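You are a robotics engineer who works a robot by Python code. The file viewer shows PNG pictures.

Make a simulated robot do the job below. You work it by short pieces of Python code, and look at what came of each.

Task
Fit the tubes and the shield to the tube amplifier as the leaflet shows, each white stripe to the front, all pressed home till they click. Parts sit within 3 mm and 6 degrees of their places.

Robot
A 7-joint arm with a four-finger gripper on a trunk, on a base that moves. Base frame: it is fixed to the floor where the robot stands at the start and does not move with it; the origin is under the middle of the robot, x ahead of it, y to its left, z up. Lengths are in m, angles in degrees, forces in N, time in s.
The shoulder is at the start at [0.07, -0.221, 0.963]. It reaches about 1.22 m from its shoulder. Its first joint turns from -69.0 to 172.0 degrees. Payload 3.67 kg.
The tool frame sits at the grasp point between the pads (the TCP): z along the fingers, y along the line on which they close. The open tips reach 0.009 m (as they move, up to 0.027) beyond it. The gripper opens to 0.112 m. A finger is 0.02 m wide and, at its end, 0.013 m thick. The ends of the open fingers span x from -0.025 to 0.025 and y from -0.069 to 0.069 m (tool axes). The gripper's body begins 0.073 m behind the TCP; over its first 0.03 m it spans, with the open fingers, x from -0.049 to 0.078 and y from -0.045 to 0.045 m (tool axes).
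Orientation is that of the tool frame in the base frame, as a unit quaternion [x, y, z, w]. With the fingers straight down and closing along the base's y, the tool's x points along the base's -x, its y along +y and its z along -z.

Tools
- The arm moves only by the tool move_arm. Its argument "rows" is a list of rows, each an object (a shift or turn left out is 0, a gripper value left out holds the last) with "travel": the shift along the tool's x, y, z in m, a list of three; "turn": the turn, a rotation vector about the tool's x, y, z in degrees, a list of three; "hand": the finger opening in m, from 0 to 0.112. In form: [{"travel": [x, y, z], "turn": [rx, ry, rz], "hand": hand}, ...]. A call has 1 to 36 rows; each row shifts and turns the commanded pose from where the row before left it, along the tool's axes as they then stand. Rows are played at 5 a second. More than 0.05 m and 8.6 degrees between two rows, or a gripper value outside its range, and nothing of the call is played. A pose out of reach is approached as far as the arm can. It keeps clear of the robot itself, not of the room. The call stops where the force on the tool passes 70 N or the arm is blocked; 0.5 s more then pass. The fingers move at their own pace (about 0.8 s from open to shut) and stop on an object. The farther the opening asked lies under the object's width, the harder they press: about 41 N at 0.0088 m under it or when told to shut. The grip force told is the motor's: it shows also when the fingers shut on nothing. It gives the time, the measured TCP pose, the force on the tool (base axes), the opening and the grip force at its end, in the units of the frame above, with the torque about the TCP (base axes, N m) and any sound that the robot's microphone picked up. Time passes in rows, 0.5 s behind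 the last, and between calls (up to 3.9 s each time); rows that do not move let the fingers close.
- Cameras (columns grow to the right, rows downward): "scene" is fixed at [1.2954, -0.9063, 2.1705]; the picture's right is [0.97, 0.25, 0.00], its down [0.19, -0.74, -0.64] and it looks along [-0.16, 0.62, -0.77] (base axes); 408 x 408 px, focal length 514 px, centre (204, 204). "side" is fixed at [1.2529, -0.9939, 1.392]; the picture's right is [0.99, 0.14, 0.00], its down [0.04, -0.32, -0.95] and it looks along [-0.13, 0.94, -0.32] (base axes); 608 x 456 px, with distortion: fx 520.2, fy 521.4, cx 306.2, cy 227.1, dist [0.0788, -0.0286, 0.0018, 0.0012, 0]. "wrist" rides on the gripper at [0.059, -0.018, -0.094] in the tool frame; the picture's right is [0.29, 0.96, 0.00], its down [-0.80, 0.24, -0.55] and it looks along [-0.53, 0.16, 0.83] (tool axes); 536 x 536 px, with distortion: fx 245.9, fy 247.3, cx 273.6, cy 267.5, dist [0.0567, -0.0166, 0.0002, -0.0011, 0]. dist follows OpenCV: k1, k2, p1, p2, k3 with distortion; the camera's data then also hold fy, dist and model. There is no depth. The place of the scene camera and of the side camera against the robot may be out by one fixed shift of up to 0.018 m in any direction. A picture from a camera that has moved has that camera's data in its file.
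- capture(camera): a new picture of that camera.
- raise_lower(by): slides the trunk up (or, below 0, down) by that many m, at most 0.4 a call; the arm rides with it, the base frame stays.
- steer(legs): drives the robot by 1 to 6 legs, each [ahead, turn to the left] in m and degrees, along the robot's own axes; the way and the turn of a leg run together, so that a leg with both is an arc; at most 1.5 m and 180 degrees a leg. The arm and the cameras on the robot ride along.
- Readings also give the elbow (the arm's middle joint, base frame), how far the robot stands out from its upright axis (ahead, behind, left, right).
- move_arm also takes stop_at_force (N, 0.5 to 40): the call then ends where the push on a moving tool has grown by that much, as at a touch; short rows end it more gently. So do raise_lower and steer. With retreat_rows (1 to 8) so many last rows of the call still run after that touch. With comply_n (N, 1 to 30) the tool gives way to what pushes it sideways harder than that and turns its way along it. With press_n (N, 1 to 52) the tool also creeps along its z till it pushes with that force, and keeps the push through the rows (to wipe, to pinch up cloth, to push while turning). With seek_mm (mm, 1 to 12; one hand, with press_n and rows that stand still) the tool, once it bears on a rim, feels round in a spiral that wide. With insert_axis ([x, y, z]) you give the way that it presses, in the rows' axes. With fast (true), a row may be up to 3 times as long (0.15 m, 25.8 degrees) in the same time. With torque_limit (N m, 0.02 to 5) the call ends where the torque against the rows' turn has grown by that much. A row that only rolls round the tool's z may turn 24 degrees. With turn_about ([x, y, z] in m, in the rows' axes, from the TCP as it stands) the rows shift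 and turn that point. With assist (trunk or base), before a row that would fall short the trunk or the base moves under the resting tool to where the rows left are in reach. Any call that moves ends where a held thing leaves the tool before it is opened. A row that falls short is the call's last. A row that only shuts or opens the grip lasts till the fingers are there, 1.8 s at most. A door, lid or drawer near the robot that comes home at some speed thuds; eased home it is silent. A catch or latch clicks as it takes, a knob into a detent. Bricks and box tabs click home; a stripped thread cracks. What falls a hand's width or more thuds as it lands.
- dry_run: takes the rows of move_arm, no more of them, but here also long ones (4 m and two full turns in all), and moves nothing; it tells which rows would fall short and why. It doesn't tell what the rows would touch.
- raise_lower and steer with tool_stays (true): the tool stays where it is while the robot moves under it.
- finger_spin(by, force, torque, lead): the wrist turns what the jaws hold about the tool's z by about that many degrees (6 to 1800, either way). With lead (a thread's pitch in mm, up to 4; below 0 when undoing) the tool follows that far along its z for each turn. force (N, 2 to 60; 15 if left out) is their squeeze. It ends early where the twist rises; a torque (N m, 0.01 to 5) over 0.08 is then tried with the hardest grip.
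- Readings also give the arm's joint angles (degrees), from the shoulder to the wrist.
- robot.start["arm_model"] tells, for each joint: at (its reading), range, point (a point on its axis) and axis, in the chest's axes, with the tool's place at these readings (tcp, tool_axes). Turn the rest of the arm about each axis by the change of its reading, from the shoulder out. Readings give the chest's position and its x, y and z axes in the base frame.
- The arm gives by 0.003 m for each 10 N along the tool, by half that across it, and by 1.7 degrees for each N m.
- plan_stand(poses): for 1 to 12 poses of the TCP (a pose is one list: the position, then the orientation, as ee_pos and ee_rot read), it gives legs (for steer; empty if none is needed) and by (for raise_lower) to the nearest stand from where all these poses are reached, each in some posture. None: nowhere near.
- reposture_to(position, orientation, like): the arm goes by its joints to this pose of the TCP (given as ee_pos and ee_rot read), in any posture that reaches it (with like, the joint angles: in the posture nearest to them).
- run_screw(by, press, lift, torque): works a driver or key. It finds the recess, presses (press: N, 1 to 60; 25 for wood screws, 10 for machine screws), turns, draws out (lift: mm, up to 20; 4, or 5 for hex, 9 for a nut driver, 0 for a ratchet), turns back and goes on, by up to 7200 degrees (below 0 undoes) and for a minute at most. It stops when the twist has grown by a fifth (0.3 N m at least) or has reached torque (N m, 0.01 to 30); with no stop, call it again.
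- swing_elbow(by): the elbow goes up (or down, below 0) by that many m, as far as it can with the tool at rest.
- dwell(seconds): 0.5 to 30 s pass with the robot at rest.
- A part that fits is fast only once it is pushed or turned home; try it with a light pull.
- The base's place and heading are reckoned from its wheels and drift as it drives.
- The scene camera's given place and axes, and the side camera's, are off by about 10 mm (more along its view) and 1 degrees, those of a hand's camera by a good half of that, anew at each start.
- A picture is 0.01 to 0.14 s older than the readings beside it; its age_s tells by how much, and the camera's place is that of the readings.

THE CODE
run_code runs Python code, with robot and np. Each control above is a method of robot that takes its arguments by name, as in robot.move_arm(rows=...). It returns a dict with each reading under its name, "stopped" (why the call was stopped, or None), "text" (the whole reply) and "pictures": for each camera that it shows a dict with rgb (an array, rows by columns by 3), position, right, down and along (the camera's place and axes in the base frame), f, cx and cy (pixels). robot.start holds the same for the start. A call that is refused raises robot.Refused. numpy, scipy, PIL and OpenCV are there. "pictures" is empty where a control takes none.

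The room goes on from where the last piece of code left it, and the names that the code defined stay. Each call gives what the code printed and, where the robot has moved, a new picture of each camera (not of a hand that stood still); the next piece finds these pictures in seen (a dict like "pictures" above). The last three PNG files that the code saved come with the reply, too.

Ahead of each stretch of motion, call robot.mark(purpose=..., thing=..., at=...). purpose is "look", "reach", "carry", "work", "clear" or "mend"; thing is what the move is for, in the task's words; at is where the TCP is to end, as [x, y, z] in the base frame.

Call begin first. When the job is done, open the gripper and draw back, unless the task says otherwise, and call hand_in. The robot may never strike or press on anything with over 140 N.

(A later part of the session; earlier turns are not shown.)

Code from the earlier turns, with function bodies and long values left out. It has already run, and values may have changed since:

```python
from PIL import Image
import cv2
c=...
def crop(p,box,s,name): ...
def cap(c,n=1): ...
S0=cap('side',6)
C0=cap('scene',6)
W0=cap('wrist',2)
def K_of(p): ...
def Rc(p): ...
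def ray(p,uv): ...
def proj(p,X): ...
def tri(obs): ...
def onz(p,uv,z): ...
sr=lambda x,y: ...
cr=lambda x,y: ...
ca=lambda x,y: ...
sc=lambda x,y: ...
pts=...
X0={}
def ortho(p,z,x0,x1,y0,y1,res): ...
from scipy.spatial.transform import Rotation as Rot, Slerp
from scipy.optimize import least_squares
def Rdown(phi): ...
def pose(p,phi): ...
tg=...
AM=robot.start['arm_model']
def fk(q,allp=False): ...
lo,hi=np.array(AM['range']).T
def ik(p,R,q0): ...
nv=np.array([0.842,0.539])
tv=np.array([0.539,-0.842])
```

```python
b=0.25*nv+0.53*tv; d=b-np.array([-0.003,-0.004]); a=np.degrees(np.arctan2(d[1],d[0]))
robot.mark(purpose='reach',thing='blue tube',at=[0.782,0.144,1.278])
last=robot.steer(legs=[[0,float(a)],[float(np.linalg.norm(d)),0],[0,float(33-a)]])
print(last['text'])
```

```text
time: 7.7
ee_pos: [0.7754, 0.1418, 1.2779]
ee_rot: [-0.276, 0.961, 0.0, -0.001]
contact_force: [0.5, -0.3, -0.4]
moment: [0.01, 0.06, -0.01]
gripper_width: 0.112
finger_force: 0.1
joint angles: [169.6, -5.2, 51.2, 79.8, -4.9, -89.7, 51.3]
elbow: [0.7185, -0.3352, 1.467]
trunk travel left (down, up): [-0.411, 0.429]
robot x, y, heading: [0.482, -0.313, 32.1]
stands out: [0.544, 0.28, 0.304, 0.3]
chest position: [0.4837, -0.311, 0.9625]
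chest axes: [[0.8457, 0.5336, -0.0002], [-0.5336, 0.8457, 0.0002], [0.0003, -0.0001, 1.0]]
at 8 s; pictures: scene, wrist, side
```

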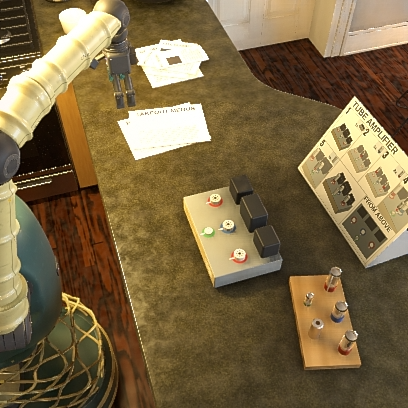

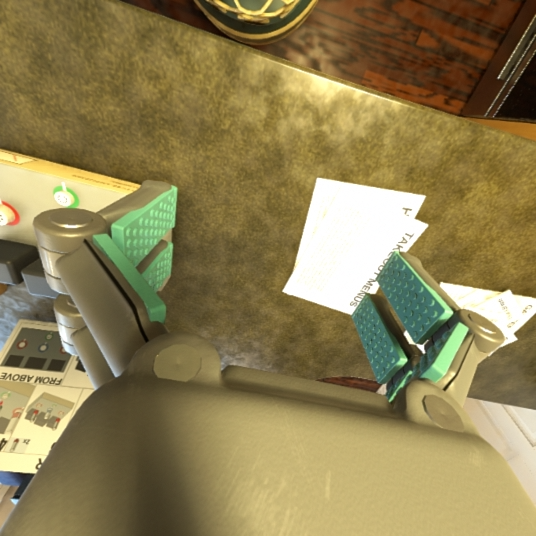

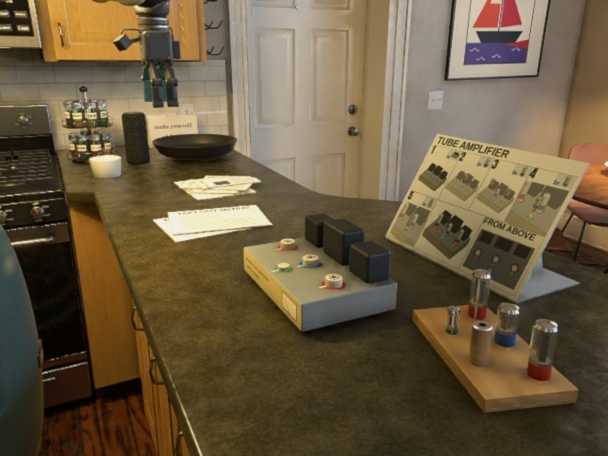

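```python
def cur(r=None):
    r=r or last
    return np.array(r['ee_pos'],float),Rot.from_quat(r['ee_rot']).as_matrix()
def mkrows(wps,hand=None,step=0.04,astep=7.5,start=None,smooth=0.0,ease=True):
    p0,R0=start or cur()
    Ps=[p0]+[np.array(w[0],float) for w in wps]; Rs=[R0]+[Rdown(w[1]) if np.isscalar(w[1]) else w[1] for w in wps]
    c=[0]
    for i in range(1,len(Ps)):
        c.append(c[-1]+max(np.linalg.norm(Ps[i]-Ps[i-1])/step,np.degrees(Rot.from_matrix(Rs[i-1].T@Rs[i]).magnitude())/astep,1e-3))
    c=np.array(c);L=c[-1];sl=Slerp(c,Rot.from_matrix(Rs));Ps=np.array(Ps)
    n=max(1,int(np.ceil(L)))
    while True:
        w=np.array([min(1,(i+1)/2.5,(n-i)/2.5) if ease else 1 for i in range(n)])
        if w.sum()>=L-1e-9:break
        n+=1
    s=np.minimum(np.cumsum(w)/w.sum()*L,L)
    at=lambda u:np.array([np.interp(u,c,Ps[:,k]) for k in range(3)])
    rows=[];p,R=p0,R0
    for u in s:
        h=min(smooth,u,L-u)
        pn=np.mean([at(v) for v in np.linspace(u-h,u+h,9)],0);Rn=sl(u).as_matrix()
        row={'travel':[float(v) for v in R.T@(pn-p)],'turn':[float(v) for v in np.degrees(Rot.from_matrix(R.T@Rn).as_rotvec())]}
        if hand is not None: row['hand']=float(hand)
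        rows.append(row);p,R=pn,Rn
    return rows
def brief(r):
    t=r['text'].split('\n');skip=('elbow','trunk','robot x','stands','chest a')
    print(' | '.join(l for l in t if not l.startswith(skip)), '| stopped:',r['stopped'])
def go(wps,hand=None,step=0.04,astep=7.5,smooth=0.0,ease=True,start=None,**kw):
    global last
    rows=mkrows(wps,hand,step,astep,start,smooth,ease)
    last=robot.move_arm(rows=rows,**kw);brief(last);return last
V={}
def snap(name,n=4):
    p=cap('wrist',n);p['ee']=cur();p['q']=last['joint angles'];p['w']=last['gripper_width'];V[name]=p
    pe,Re=p['ee'];print(name,'cam in tool',Re.T@(p['position']-pe),np.degrees(Rot.from_matrix(Re.T@Rc(p)).as_rotvec()))
    p['side']=cap('side',n);p['scene']=cap('scene',n)
    return p
pe,Re=cur(robot.start);print(Re.T@(W0['position']-pe),np.degrees(Rot.from_matrix(Re.T@Rc(W0)).as_rotvec()))
snap('v0')
print(robot.dry_run(rows=mkrows([([1.06,0.02,1.12],212),([1.19,-0.09,1.12],212),([1.41,-0.19,1.11],195),([1.47,-0.194,1.05],165),([1.47,-0.194,0.98],165)]))['text'])
robot.mark(purpose='reach',thing='blue tube',at=[1.47,-0.194,0.98])
go([([1.06,0.02,1.12],212)])
snap('v1');crop(V['v1'],(0,0,536,400),2.2,'a.png')
```

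```text
[ 0.0596 -0.0173 -0.0963] [-28.8669 -21.5905  71.0206]
v0 cam in tool [ 0.0588 -0.0181 -0.0952] [-29.0547 -21.4911  70.8132]
every row is in reach
time: 10.5 | ee_pos: [1.0598, 0.0195, 1.1201] | ee_rot: [-0.276, 0.961, 0.001, -0.001] | contact_force: [-1.0, -0.4, -1.1] | moment: [0.03, 0.01, 0.0] | gripper_width: 0.112 | finger_force: 0.1 | joint angles: [151.7, 19.4, 48.3, 94.8, -33.7, -80.4, 47.7] | joints allow a turn about the tool's z of: [160.0, -240.0] | chest position: [0.4836, -0.311, 0.9624] | stopped: None
v1 cam in tool [ 0.0596 -0.0176 -0.0951] [-28.9205 -21.4969  70.8328]
at 10 s; pictures: scene, wrist, side, a.png
```

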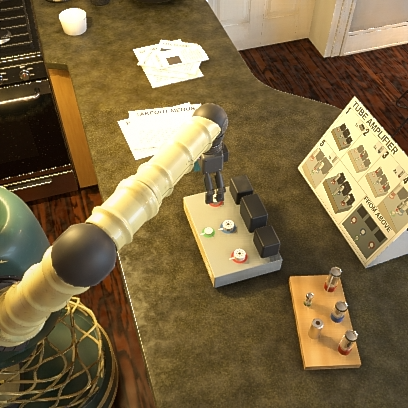

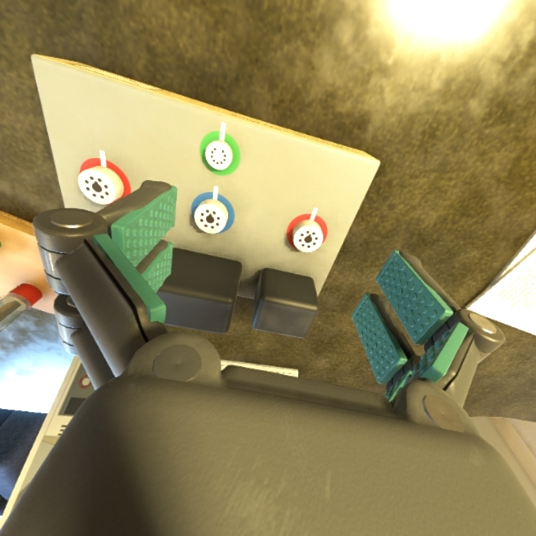

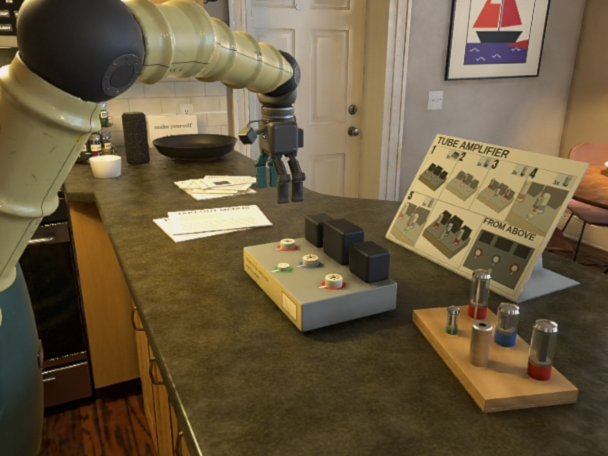

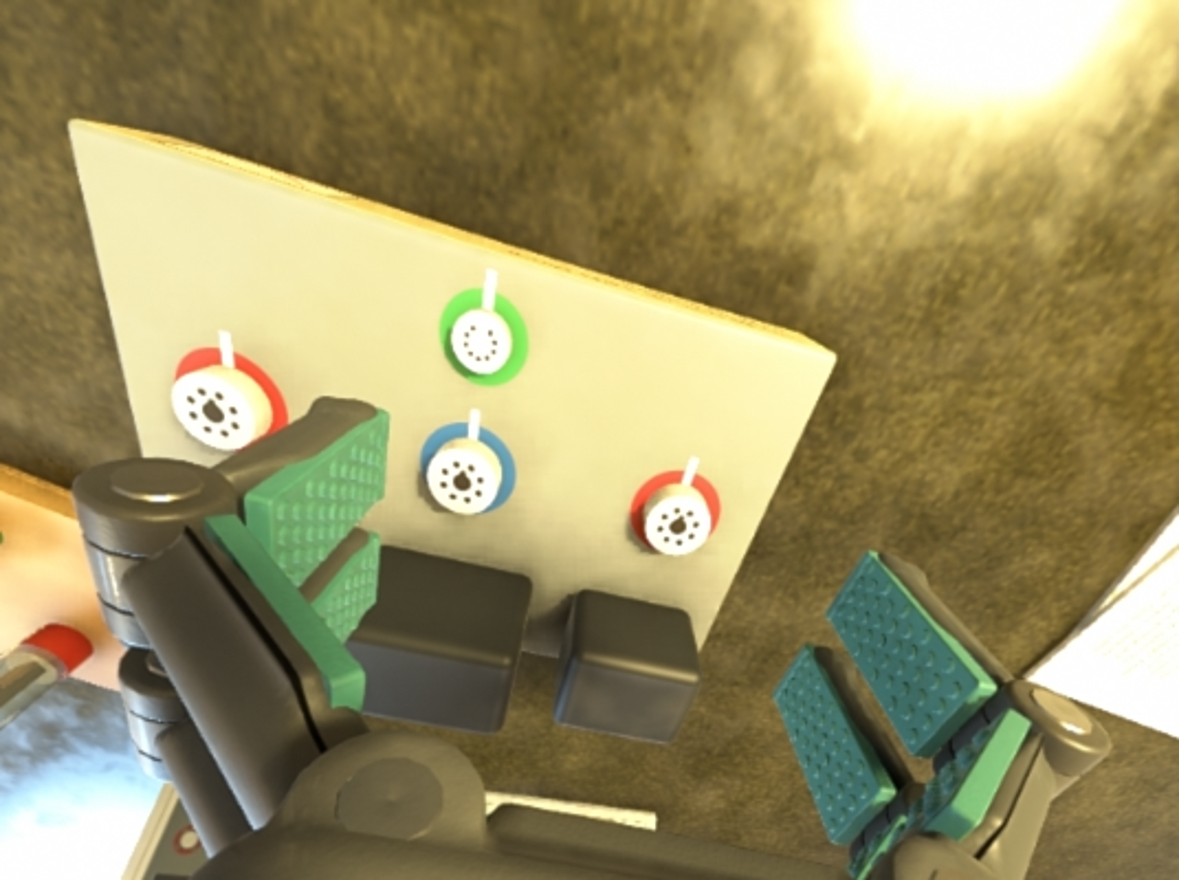

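```python
tc0=np.array([0.0593,-0.0177,-0.095]);Rc0=Rot.from_rotvec(np.radians([-28.95,-21.53,70.89])).as_matrix()
def camat(pe,Re,tc=None,Rct=None):
    tc=tc0 if tc is None else tc;Rct=Rc0 if Rct is None else Rct
    R=Re@Rct;p={k:W0[k] for k in('f','fy','cx','cy','dist')};p.update(position=np.array(pe)+Re@tc,right=R[:,0],down=R[:,1],along=R[:,2]);return p
sk={k:onz(V['v1'],uv,0.988) for k,uv in dict(L=(308,238.5),B=(210,218.5),R=(97,186.5),G=(218.5,156)).items()};print(sk)
print(proj(camat([1.21,-0.06,1.12],Rdown(195)),list(sk.values())))
go([([1.21,-0.06,1.12],195)])
snap('v2');crop(V['v2'],(0,0,536,400),2.2,'a.png')
```

```text
{'L': array([1.0679, 0.0836, 0.988 ]), 'B': array([1.1272, 0.0034, 0.988 ]), 'R': array([ 1.1796, -0.0808,  0.988 ]), 'G': array([ 1.0791, -0.0282,  0.988 ])}
[[528.2793 121.8152]
 [394.5347 136.1137]
 [271.4124 137.4016]
 [417.3138  36.545 ]]
time: 12.2 | ee_pos: [1.2101, -0.0588, 1.123] | ee_rot: [-0.13, 0.992, -0.002, 0.003] | contact_force: [0.0, 0.3, 0.3] | moment: [0.0, -0.03, 0.03] | gripper_width: 0.112 | finger_force: 0.0 | joint angles: [150.3, 24.4, 38.5, 86.3, -36.7, -83.5, 50.2] | joints allow a turn about the tool's z of: [160.0, -240.0] | chest position: [0.4837, -0.3111, 0.9627] | stopped: None
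v2 cam in tool [ 0.0592 -0.0179 -0.0926] [-28.8815 -21.4108  71.063 ]
at 12 s; pictures: scene, wrist, side, a.png
```

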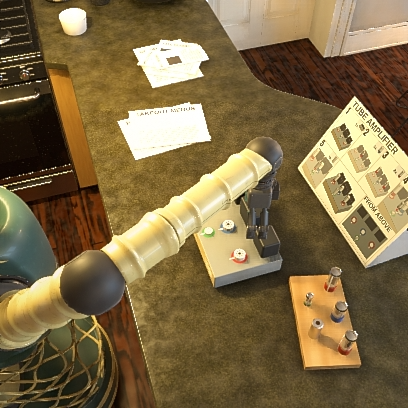

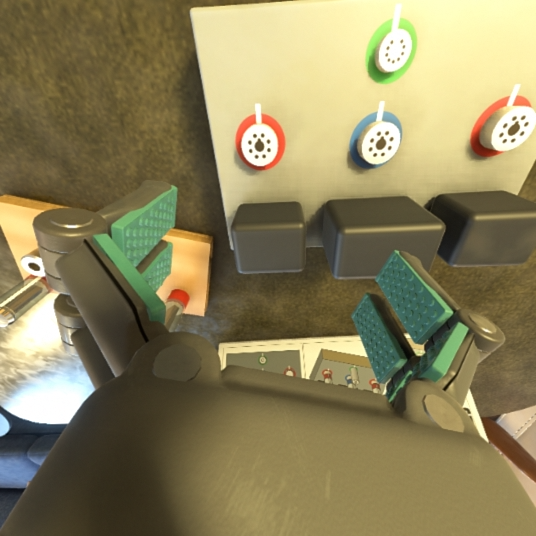

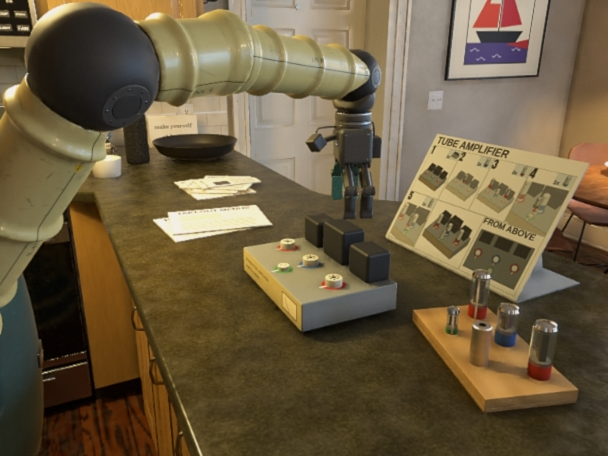

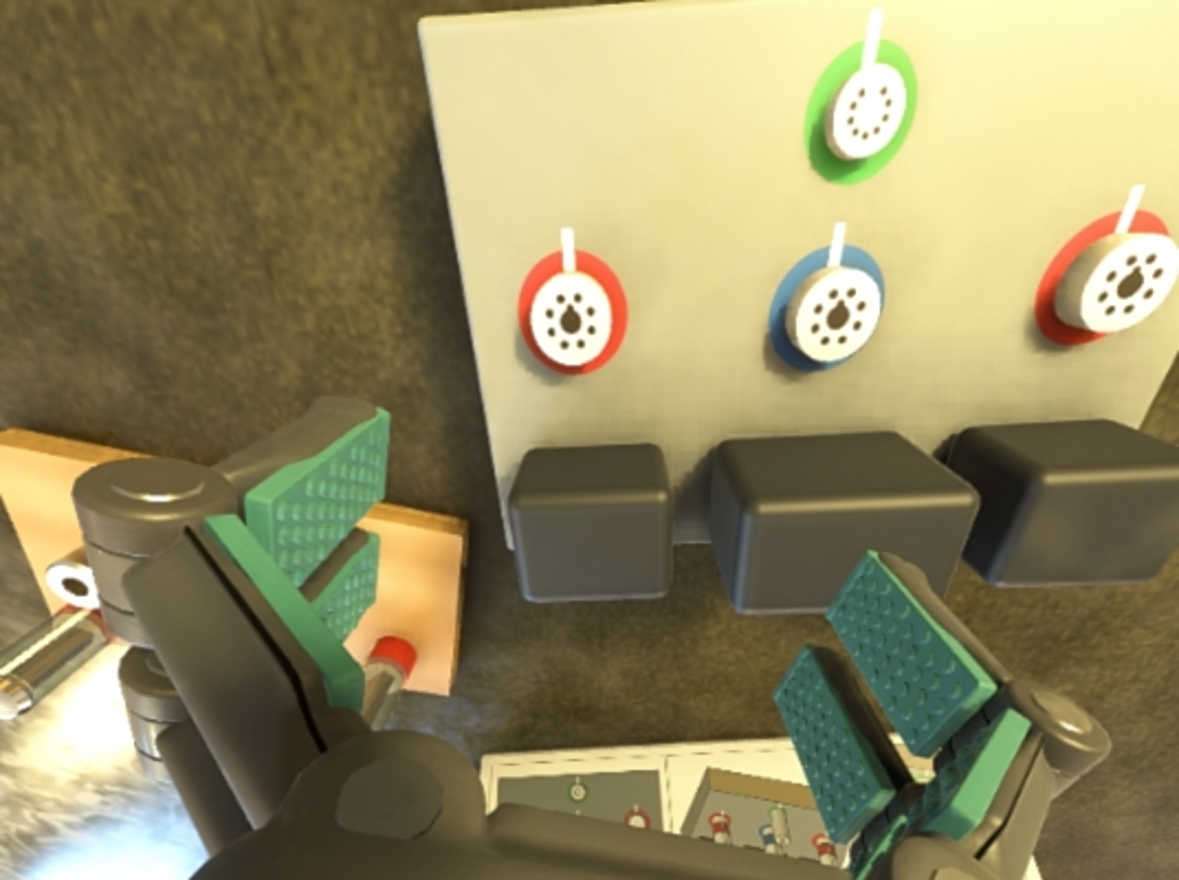

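```python
print({k:v for k,v in last['pictures']['wrist'].items() if k!='rgb'})
print({k:v for k,v in V['v2'].items() if k in('position','right','down','along')})
print({k:v for k,v in seen['wrist'].items() if k!='rgb'})
for i in range(3): print({k:v for k,v in cap('wrist').items() if k in('position','right','down','along')})
def fkw(r):
    p,R=fk(r['joint angles']);A=np.array(r['chest axes']).T;return np.array(r['chest position'])+A@p,Rot.from_matrix(A@R).as_quat()
print(fkw(last),fkw(robot.start))
a=last['pictures']['wrist']['rgb'].astype(np.float32).mean(2);b=V['v2']['rgb'].mean(2).astype(np.float32);c=seen['wrist']['rgb'].astype(np.float32).mean(2)
print(cv2.phaseCorrelate(a[:180,200:].copy(),b[:180,200:].copy()),cv2.phaseCorrelate(c[:180,200:].copy(),b[:180,200:].copy()))
crop(V['v2'],(220,0,536,190),4,'a.png');crop(V['v0'],(0,300,110,490),6,'b.png')
```

```text
Traceback (most recent call last):
  File "code9", line 2, in <module>
    print({k:v for k,v in last['pictures']['wrist'].items() if k!='rgb'})
                          ~~~~~~~~~~~~~~~~^^^^^^^^^
KeyError: 'wrist'
at 12 s; pictures: none, as the robot has not moved
```

```python
print({k:v for k,v in V['v2'].items() if k in('position','right','down','along')})
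print({k:v for k,v in seen['wrist'].items() if k!='rgb'})
for i in range(3): print({k:v for k,v in cap('wrist').items() if k in('position','right','down','along')})
def fkw(r):
    p,R=fk(r['joint angles']);A=np.array(r['chest axes']).T;return np.array(r['chest position'])+A@p,Rot.from_matrix(A@R).as_quat()
print(fkw(last),fkw(robot.start))
b=V['v2']['rgb'].mean(2).astype(np.float32);c=seen['wrist']['rgb'].astype(np.float32).mean(2)
print(cv2.phaseCorrelate(c[:180,200:].copy(),b[:180,200:].copy()))
crop(V['v2'],(220,0,536,190),4,'a.png');crop(V['v0'],(0,300,110,490),6,'b.png')
```

```text
{'position': array([ 1.1569, -0.0911,  1.2154]), 'right': array([-0.5247,  0.8512, -0.0052]), 'down': array([0.7057, 0.4384, 0.5567]), 'along': array([ 0.4761,  0.2885, -0.8307])}
{'position': array([ 1.1569, -0.0911,  1.2154]), 'right': array([-0.5247,  0.8512, -0.0052]), 'down': array([0.7057, 0.4384, 0.5567]), 'along': array([ 0.4761,  0.2885, -0.8307]), 'f': 245.9, 'cx': 273.6, 'cy': 267.5, 'fy': 247.3, 'dist': array([ 0.0567, -0.0166,  0.0002, -0.0011,  0.    ]), 'model': 'radial', 'age_s': 0.049}
{'position': array([ 1.1569, -0.0911,  1.2154]), 'right': array([-0.5247,  0.8512, -0.0052]), 'down': array([0.7057, 0.4384, 0.5567]), 'along': array([ 0.4761,  0.2885, -0.8307])}
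{'position': array([ 1.1569, -0.0911,  1.2154]), 'right': array([-0.5247,  0.8512, -0.0052]), 'down': array([0.7057, 0.4384, 0.5567]), 'along': array([ 0.4761,  0.2885, -0.8307])}
{'position': array([ 1.1569, -0.0911,  1.2154]), 'right': array([-0.5247,  0.8512, -0.0052]), 'down': array([0.7057, 0.4384, 0.5567]), 'along': array([ 0.4761,  0.2885, -0.8307])}
(array([ 1.2111, -0.059 ,  1.1215]), array([-0.1295,  0.9916, -0.0013,  0.0023])) (array([0.4892, 0.2248, 1.2788]), array([ 0.0006,  1.    ,  0.0003, -0.0001]))
((0.007143456618251776, -0.002984222310857376), 0.9975361563835615)
at 12 s; pictures: a.png, b.png
```

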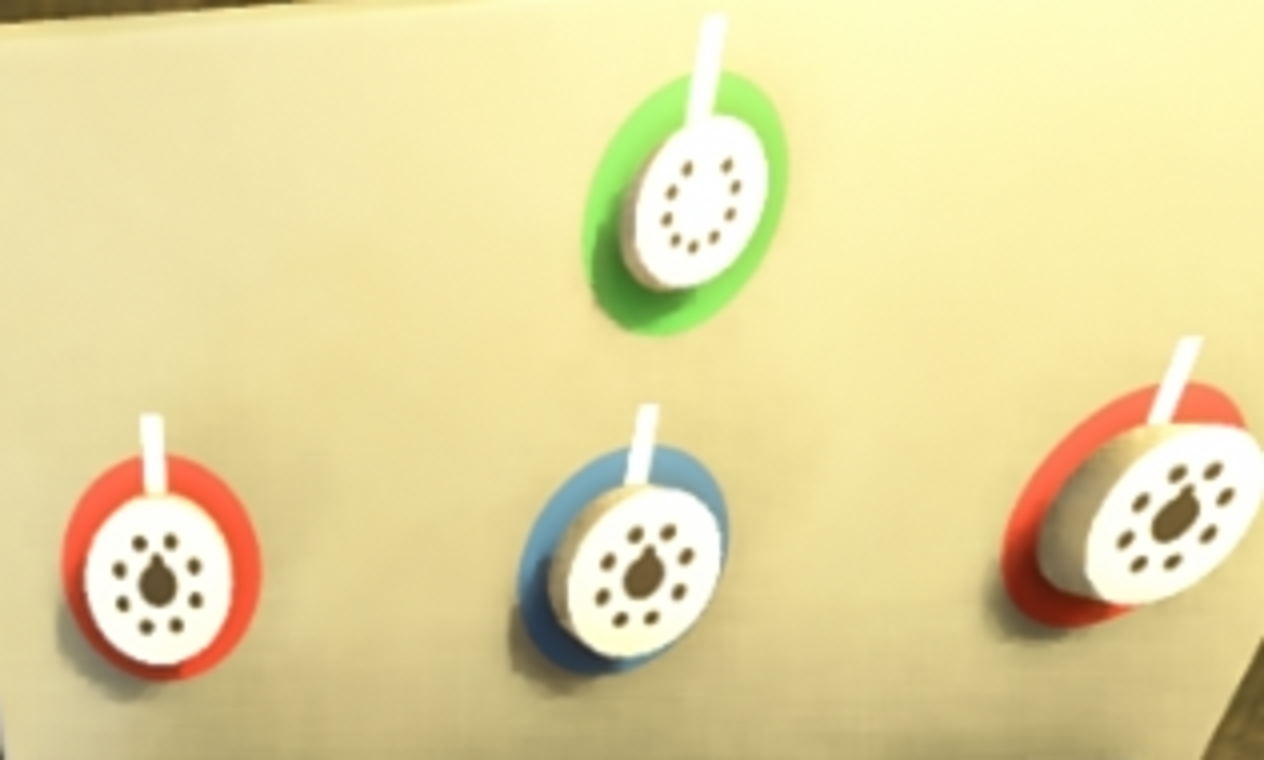

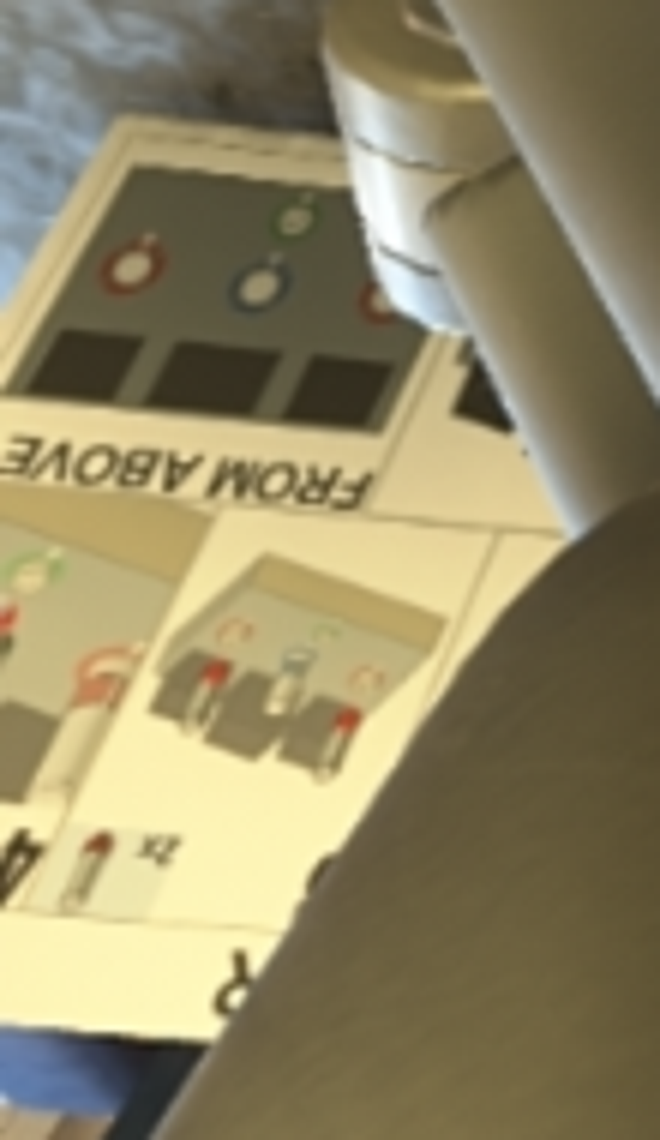

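```python
from PIL import ImageDraw
def gcrop(p,box,s,name,pts=None,grid=10,gain=1.0,lines=None):
    a=np.asarray(p['rgb'] if isinstance(p,dict) else p)
    im=Image.fromarray((a*gain).clip(0,255).astype(np.uint8)).crop(box)
    im=im.resize((int(im.width*s),int(im.height*s)),Image.BICUBIC);d=ImageDraw.Draw(im)
    T=lambda u,v:((u+.5-box[0])*s,(v+.5-box[1])*s)
    if grid:
        for u in range(-(-box[0]//grid)*grid,box[2],grid):
            x=T(u,0)[0];d.line([x,0,x,8],fill='yellow');d.text((x+2,8),str(u),fill='yellow')
        for v in range(-(-box[1]//grid)*grid,box[3],grid):
            y=T(0,v)[1];d.line([0,y,8,y],fill='yellow');d.text((10,y-5),str(v),fill='yellow')
    if pts is not None:
        for u,v in pts:
            x,y=T(u,v);d.ellipse([x-1.3,y-1.3,x+1.3,y+1.3],fill='magenta')
    if lines is not None:
        for L in lines: d.line([T(*q) for q in L],fill='cyan')
    if name: im.save(name)
    return im
gcrop(W0,(100,175,190,300),9,'a.png',gain=1.5);gcrop(W0,(345,240,465,390),8,'b.png',gain=1.2)
gcrop(V['v2'],(100,175,190,300),9,'c.png',gain=1.3)
```

```text
at 12 s; pictures: a.png, b.png, c.png
```

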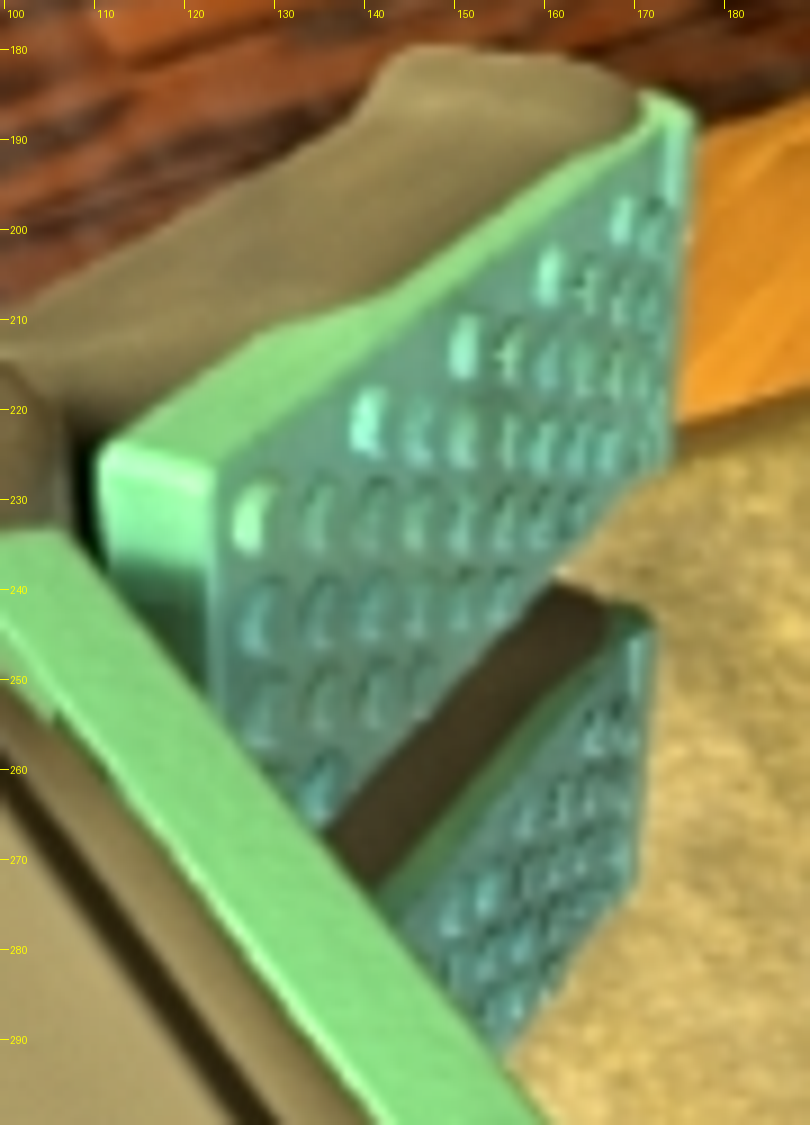

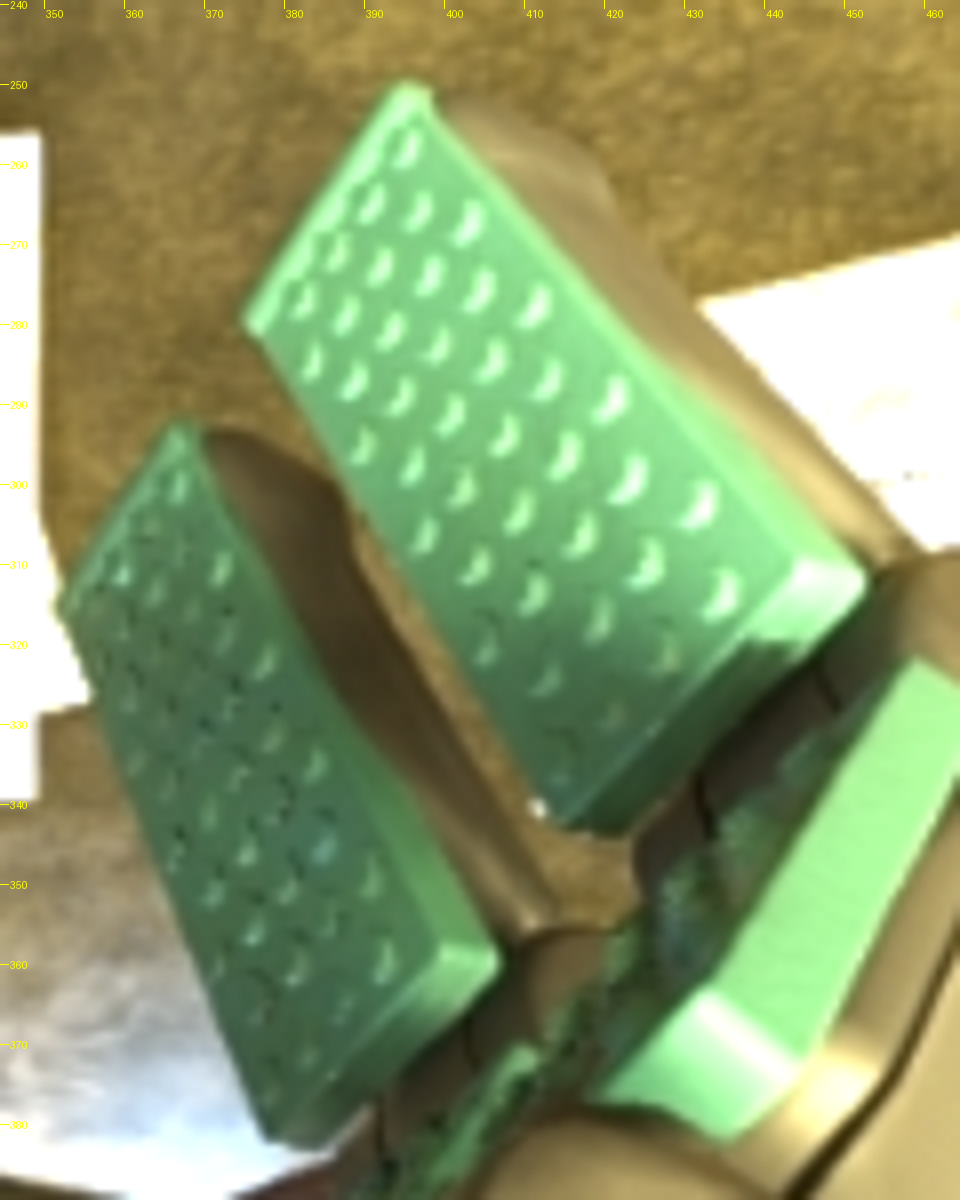

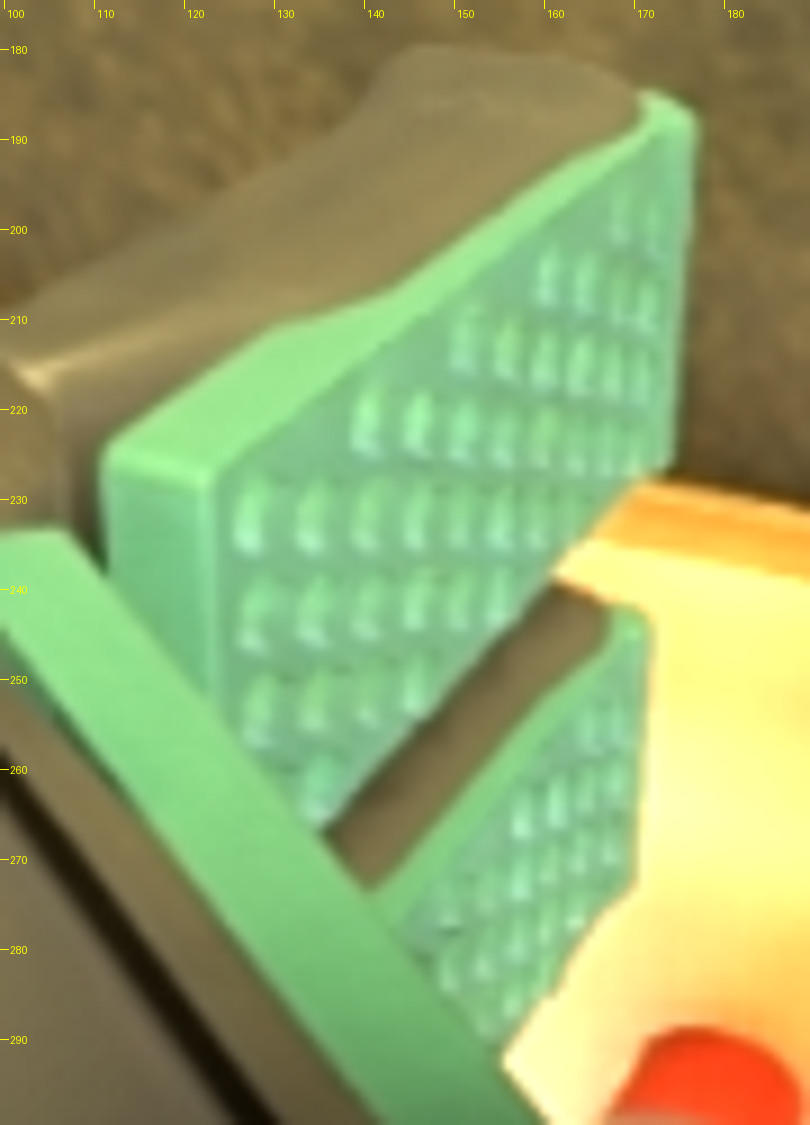

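```python
padobs=[((1,'o',1,'t'),(394.7,249.3)),((1,'i',1,'t'),(374.7,279.6)),((1,'o',1,'b'),(443.2,310.5)),((1,'i',1,'b'),(412,341.5)),
((-1,'i',1,'t'),(366.7,291.7)),((-1,'o',1,'t'),(351.3,315.3)),((-1,'i',1,'b'),(399.3,358.5)),((-1,'o',1,'b'),(377.3,381.7)),
((1,'o',-1,'t'),(177.2,186.7)),((1,'i',-1,'t'),(174.1,226)),((1,'o',-1,'b'),(123,227.3)),((-1,'i',-1,'t'),(172.4,242.5)),((-1,'o',-1,'t'),(170.2,272.8))]
def HE(h): return tc0+h[:3]/1000, Rot.from_rotvec(np.radians(h[3:6])).as_matrix()@Rc0
def padres(h,g):
    xi,xo,zb,zt,yt,yb=g/1000
    X=[[s*(xo if io=='o' else xi),sy*(yt if tb=='t' else yb),zt if tb=='t' else zb] for (s,io,sy,tb),_ in padobs]
    uv=proj(camat(np.zeros(3),np.eye(3),*HE(h)),X)
    return np.r_[((uv-np.array([o[1] for o in padobs]))/0.6).ravel(),(g[3]-9)/0.5,(g[4]-56)/0.3,(g[5]-g[4])/0.3,(g[1]-25)/0.5]
g0=np.array([5,25,-28,9,56,56.])
s=least_squares(lambda x:np.r_[padres(x[:6],x[6:]),x[:3]/6,x[3:6]/0.7],np.r_[np.zeros(6),g0])
print(s.x,np.sqrt(np.diag(np.linalg.inv(s.jac.T@s.jac))),s.fun)
hE=s.x[:6];gE=s.x[6:]
from scipy import ndimage as ndi
def holes(p,uv,rad):
    g=p['rgb'].mean(2);u0,v0=int(uv[0]-rad-3),int(uv[1]-rad-3);u0=max(u0,0);v0=max(v0,0)
    sub=g[v0:v0+2*rad+7,u0:u0+2*rad+7];L=ndi.gaussian_laplace(sub,1.1)
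    m=(L==ndi.maximum_filter(L,3))&(L>12);out=[]
    for y,x in zip(*np.nonzero(m)):
        if 0<y<L.shape[0]-1 and 0<x<L.shape[1]-1:
            dx=(L[y,x-1]-L[y,x+1])/2/(L[y,x-1]-2*L[y,x]+L[y,x+1]);dy=(L[y-1,x]-L[y+1,x])/2/(L[y-1,x]-2*L[y,x]+L[y+1,x])
            out.append((u0+x+dx,v0+y+dy))
    return np.array(out)
cen={'v1':dict(L=(308,238.5),B=(210,218.5),R=(97,186.5),G=(218.5,156)),'v2':dict(L=(513.5,129),B=(380.5,143.7),R=(259,145.5),G=(395.3,49.5))}
HO={}
def findholes(vn,k,uv,z=None,p=None):
    p=p or V[vn];z=z or (0.981 if k!='G' else 0.974);c=onz(p,uv,z);out={}
    for q in holes(V[vn],uv,24):
        d=(onz(p,q,z)-c)[:2];r=np.linalg.norm(d);a=(np.degrees(np.arctan2(d[1],d[0]))-213)%360
        if k=='G':
            if 0.0045<r<0.0075: out[int(round(a/36))]=q
        elif 0.007<r<0.0105: out[int(a//45)]=q
    HO[vn,k]=out;print(vn,k,sorted(out))
for vn in cen:
    for k,uv in cen[vn].items(): findholes(vn,k,uv)
gcrop(V['v1'],(70,110,340,260),4,'a.png',[q for k in 'LBRG' for q in HO['v1',k].values()],20)
gcrop(V['v0'],(0,140,150,240),7,'b.png')
```

```text
[  9.663   -3.0528 -10.1007   0.8992  -0.1709   0.485    4.9746  24.5761 -35.1015   9.0701  55.9725  56.7364] [0.5858 0.5697 0.8842 0.1964 0.2455 0.1441 0.1418 0.1902 0.6252 0.4983 0.2891 0.3463] [-0.698   0.715   0.7258 -1.2434  0.535  -1.8083  0.7624  2.4943 -0.2221  0.4713  0.3407 -0.1379 -0.2666 -1.5494 -1.2742  1.4659 -1.658   0.6776 -0.7179
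 -0.7973  1.357   0.3319  0.1137  0.076   0.086  -0.9175  0.1403 -0.0917  2.5462 -0.8479  1.6105 -0.5088 -1.6835  1.2845 -0.2442  0.6929]
v1 L [0, 1, 2, 3, 4, 5, 6, 7]
v1 B [0, 1, 2, 3, 4, 5, 6, 7]
v1 R [0, 1, 2, 3, 4, 5, 6, 7]
v1 G [1, 2, 3, 4, 5, 6, 7, 8, 9]
v2 L [0, 1, 2, 3, 4, 5, 6, 7]
v2 B [0, 1, 2, 3, 4, 5, 6, 7]
v2 R [0, 1, 2, 3, 4, 5, 6, 7]
v2 G [1, 2, 3, 4, 5, 6, 7, 8, 9]
at 12 s; pictures: a.png, b.png
```

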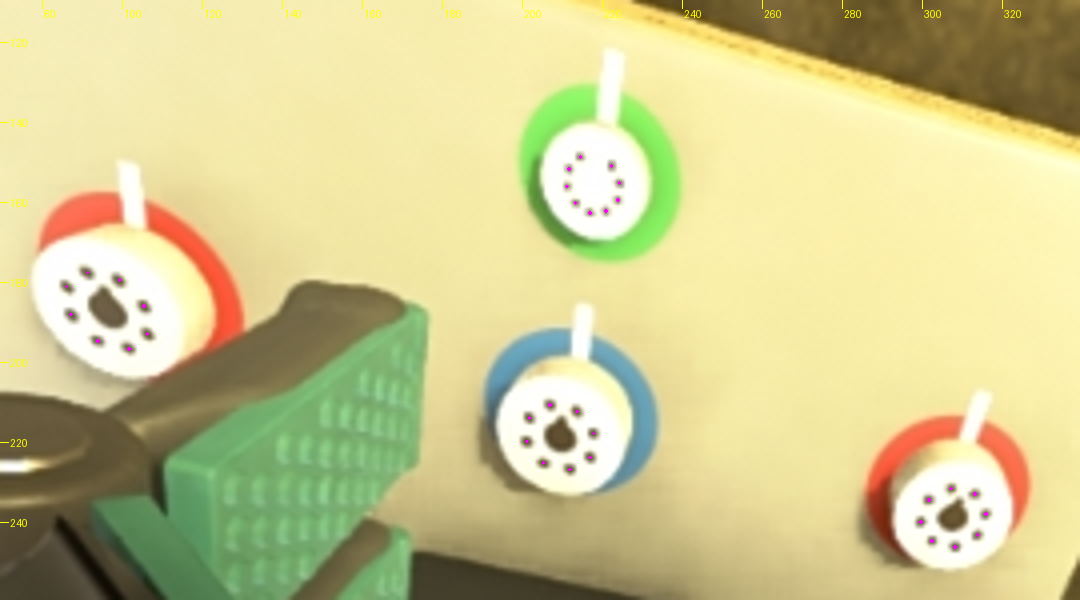

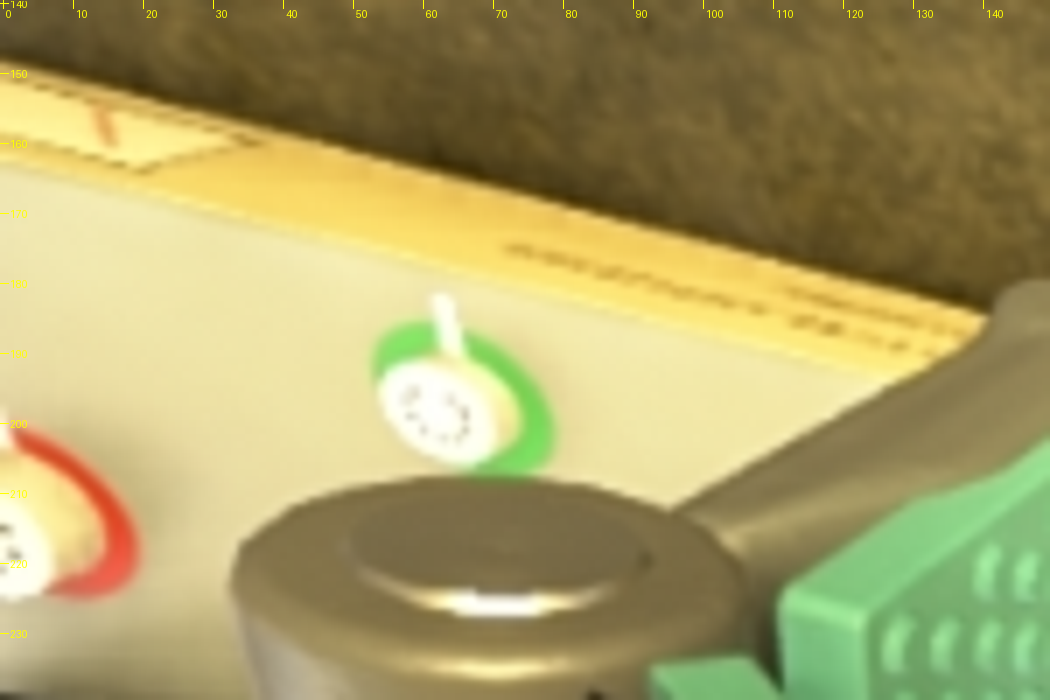

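```python
def toolest(p):
    pe,Re=p['ee'];Rt=Rc(p)@Rc0.T;Rt=Rot.from_matrix(Rt).as_matrix()
    Rm=Rot.from_matrix([Re,Rt]).mean().as_matrix()
    return (pe+p['position']-Rm@tc0)/2,Rm
def wcam(vn,h,d=np.zeros(6),kf=0):
    pe,Re=toolest(V[vn]);c=camat(pe+d[:3]/1000,Rot.from_rotvec(np.radians(d[3:])).as_matrix()@Re,*HE(h));c['f']*=1+kf/100;c['fy']*=1+kf/100;c['rgb']=V[vn]['rgb'];return c
class Par:
    def __init__(s):s.i={};s.x=[]
    def add(s,k,v):v=np.atleast_1d(v).astype(float);s.i[k]=slice(len(s.x),len(s.x)+len(v));s.x+=list(v)
    def un(s,x):return {k:x[i] for k,i in s.i.items()}
def sockpos(d,k): return np.r_[d['s'+k],d['zG' if k=='G' else 'zO']]/1000
def holeX(d,k,idx):
    a=np.radians(d['yaw'][0]+(np.array(idx)*36 if k=='G' else 22.5+45*np.array(idx)));r=d['rG' if k=='G' else 'rO'][0]/1000
    return sockpos(d,k)+np.c_[r*np.cos(a),r*np.sin(a),0*a]
def BA(views,usepad=True,sf=0.01,extra=None,expar=None):
    pr=Par();pr.add('h',hE);pr.add('g',gE);pr.add('kf',0);pr.add('yaw',213);pr.add('zO',981);pr.add('zG',974);pr.add('rO',8.7);pr.add('rG',6)
    for k in 'LBRG':pr.add('s'+k,sk[k][:2]*1000)
    for v in views:pr.add(v,np.zeros(6))
    for k,v in (expar or {}).items():pr.add(k,v)
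    def f(x):
        d=pr.un(x);h=d['h'];r=[h[:3]/10,h[3:]/0.7,d['kf']/sf]
        r.append(padres(h,d['g'])/1.5 if usepad else d['g']-gE)
        cams={v:wcam(v,h,d[v],d['kf'][0]) for v in views}
        for v in views:r+=[d[v][:3]/0.7,d[v][3:]/0.12]
        for (v,k),o in HO.items():
            if v in views and o:r.append((proj(cams[v],holeX(d,k,list(o)))-np.array(list(o.values()))).ravel()/0.2)
        r.append((proj(cams['v0'],sockpos(d,'G'))[0]-[61.6,198.4])/0.3)
        if extra:r+=extra(d,cams)
        return np.concatenate(r)
    s=least_squares(f,np.array(pr.x));d=pr.un(s.x);sd=pr.un(np.sqrt(np.diag(np.linalg.inv(s.jac.T@s.jac))))
    print('chi2',2*s.cost,len(s.fun)-len(s.x))
    for k in d:print(' ',k,np.round(d[k],2),np.round(sd[k],2))
    return d
D=BA(['v0','v1','v2'],False,2);D=BA(['v0','v1','v2'],True)
```

```text
chi2 37.37751354125123 121
  h [ 4.01 -1.72 -0.11  0.52  0.09 -0.06] [ 5.69  5.75 10.    0.16  0.33  0.34]
  g [  4.97  24.58 -35.1    9.07  55.97  56.74] [1. 1. 1. 1. 1. 1.]
  kf [-0.24] [0.93]
  yaw [214.47] [0.38]
  zO [974.72] [10.73]
  zG [968.69] [10.7]
  rO [8.83] [0.11]
  rG [6.03] [0.08]
  sL [1069.55   84.36] [5.57 8.08]
  sB [1133.02   -0.59] [5.6  7.19]
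  sR [1189.76  -90.14] [5.69 6.35]
  sG [1083.19  -34.81] [5.14 6.76]
  v0 [-0.05  0.05 -0.05  0.01  0.02  0.  ] [0.69 0.69 0.69 0.12 0.12 0.12]
  v1 [ 0.1  -0.1  -0.04 -0.04 -0.02  0.02] [0.66 0.66 0.57 0.11 0.11 0.09]
  v2 [-0.05  0.05  0.1   0.02 -0.01 -0.02] [0.69 0.69 0.59 0.11 0.12 0.09]
chi2 58.79018193283359 145
  h [ 9.46 -4.21 -9.85  0.53 -0.15  0.17] [0.69 0.37 1.23 0.12 0.2  0.12]
  g [  4.97  24.55 -35.05   9.06  55.96  56.8 ] [0.21 0.27 0.9  0.75 0.43 0.51]
  kf [0.] [0.01]
  yaw [214.26] [0.2]
  zO [986.5] [1.94]
  zG [980.44] [1.96]
  rO [8.75] [0.06]
  rG [5.98] [0.05]
  sL [1067.3    79.11] [0.86 1.16]
  sB [1129.86   -5.22] [0.88 0.82]
  sR [1185.76  -94.15] [1.05 0.77]
  sG [1080.35  -38.97] [0.82 0.76]
  v0 [ 0.09  0.2   0.01  0.03 -0.02  0.04] [0.68 0.66 0.68 0.11 0.11 0.11]
  v1 [ 0.12  0.2  -0.28 -0.03 -0.01  0.04] [0.59 0.52 0.54 0.1  0.11 0.09]
  v2 [-0.2  -0.4   0.27  0.02  0.04 -0.01] [0.66 0.58 0.57 0.1  0.11 0.09]
at 12 s; pictures: none, as the robot has not moved
```

```python
hE=D['h'].copy();gE=D['g'].copy()
c=camat([1.45,-0.188,1.10],Rdown(172),*HE(hE))
print({k:proj(c,X0[k]) for k in X0 if 'top' in k})
go([([1.33,-0.124,1.12],183),([1.45,-0.188,1.10],172)],start=toolest(V['v2']),smooth=1)
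snap('v3');gcrop(V['v3'],(100,40,440,330),3.5,'a.png',grid=20)
```

```text
{'shieldtop': array([[195.7196, 147.5249]]), 'redA top': array([[382.3051, 219.3965]]), 'blue top': array([[267.0479, 225.0267]]), 'redB top': array([[163.7762, 249.7689]]), 'green top': array([[312.8685, 122.6553]])}
time: 14.6 | ee_pos: [1.4502, -0.1875, 1.1001] | ee_rot: [0.067, 0.998, 0.004, 0.0] | contact_force: [-0.7, 0.1, 0.4] | moment: [0.02, 0.01, -0.01] | gripper_width: 0.112 | finger_force: 0.0 | joint angles: [138.4, 27.6, 29.0, 57.8, -38.4, -89.9, 46.7] | joints allow a turn about the tool's z of: [160.0, -230.0] | chest position: [0.4838, -0.3112, 0.9622] | stopped: None
v3 cam in tool [ 0.058  -0.0178 -0.094 ] [-28.7996 -21.5728  71.0584]
at 15 s; pictures: scene, wrist, side, a.png
```

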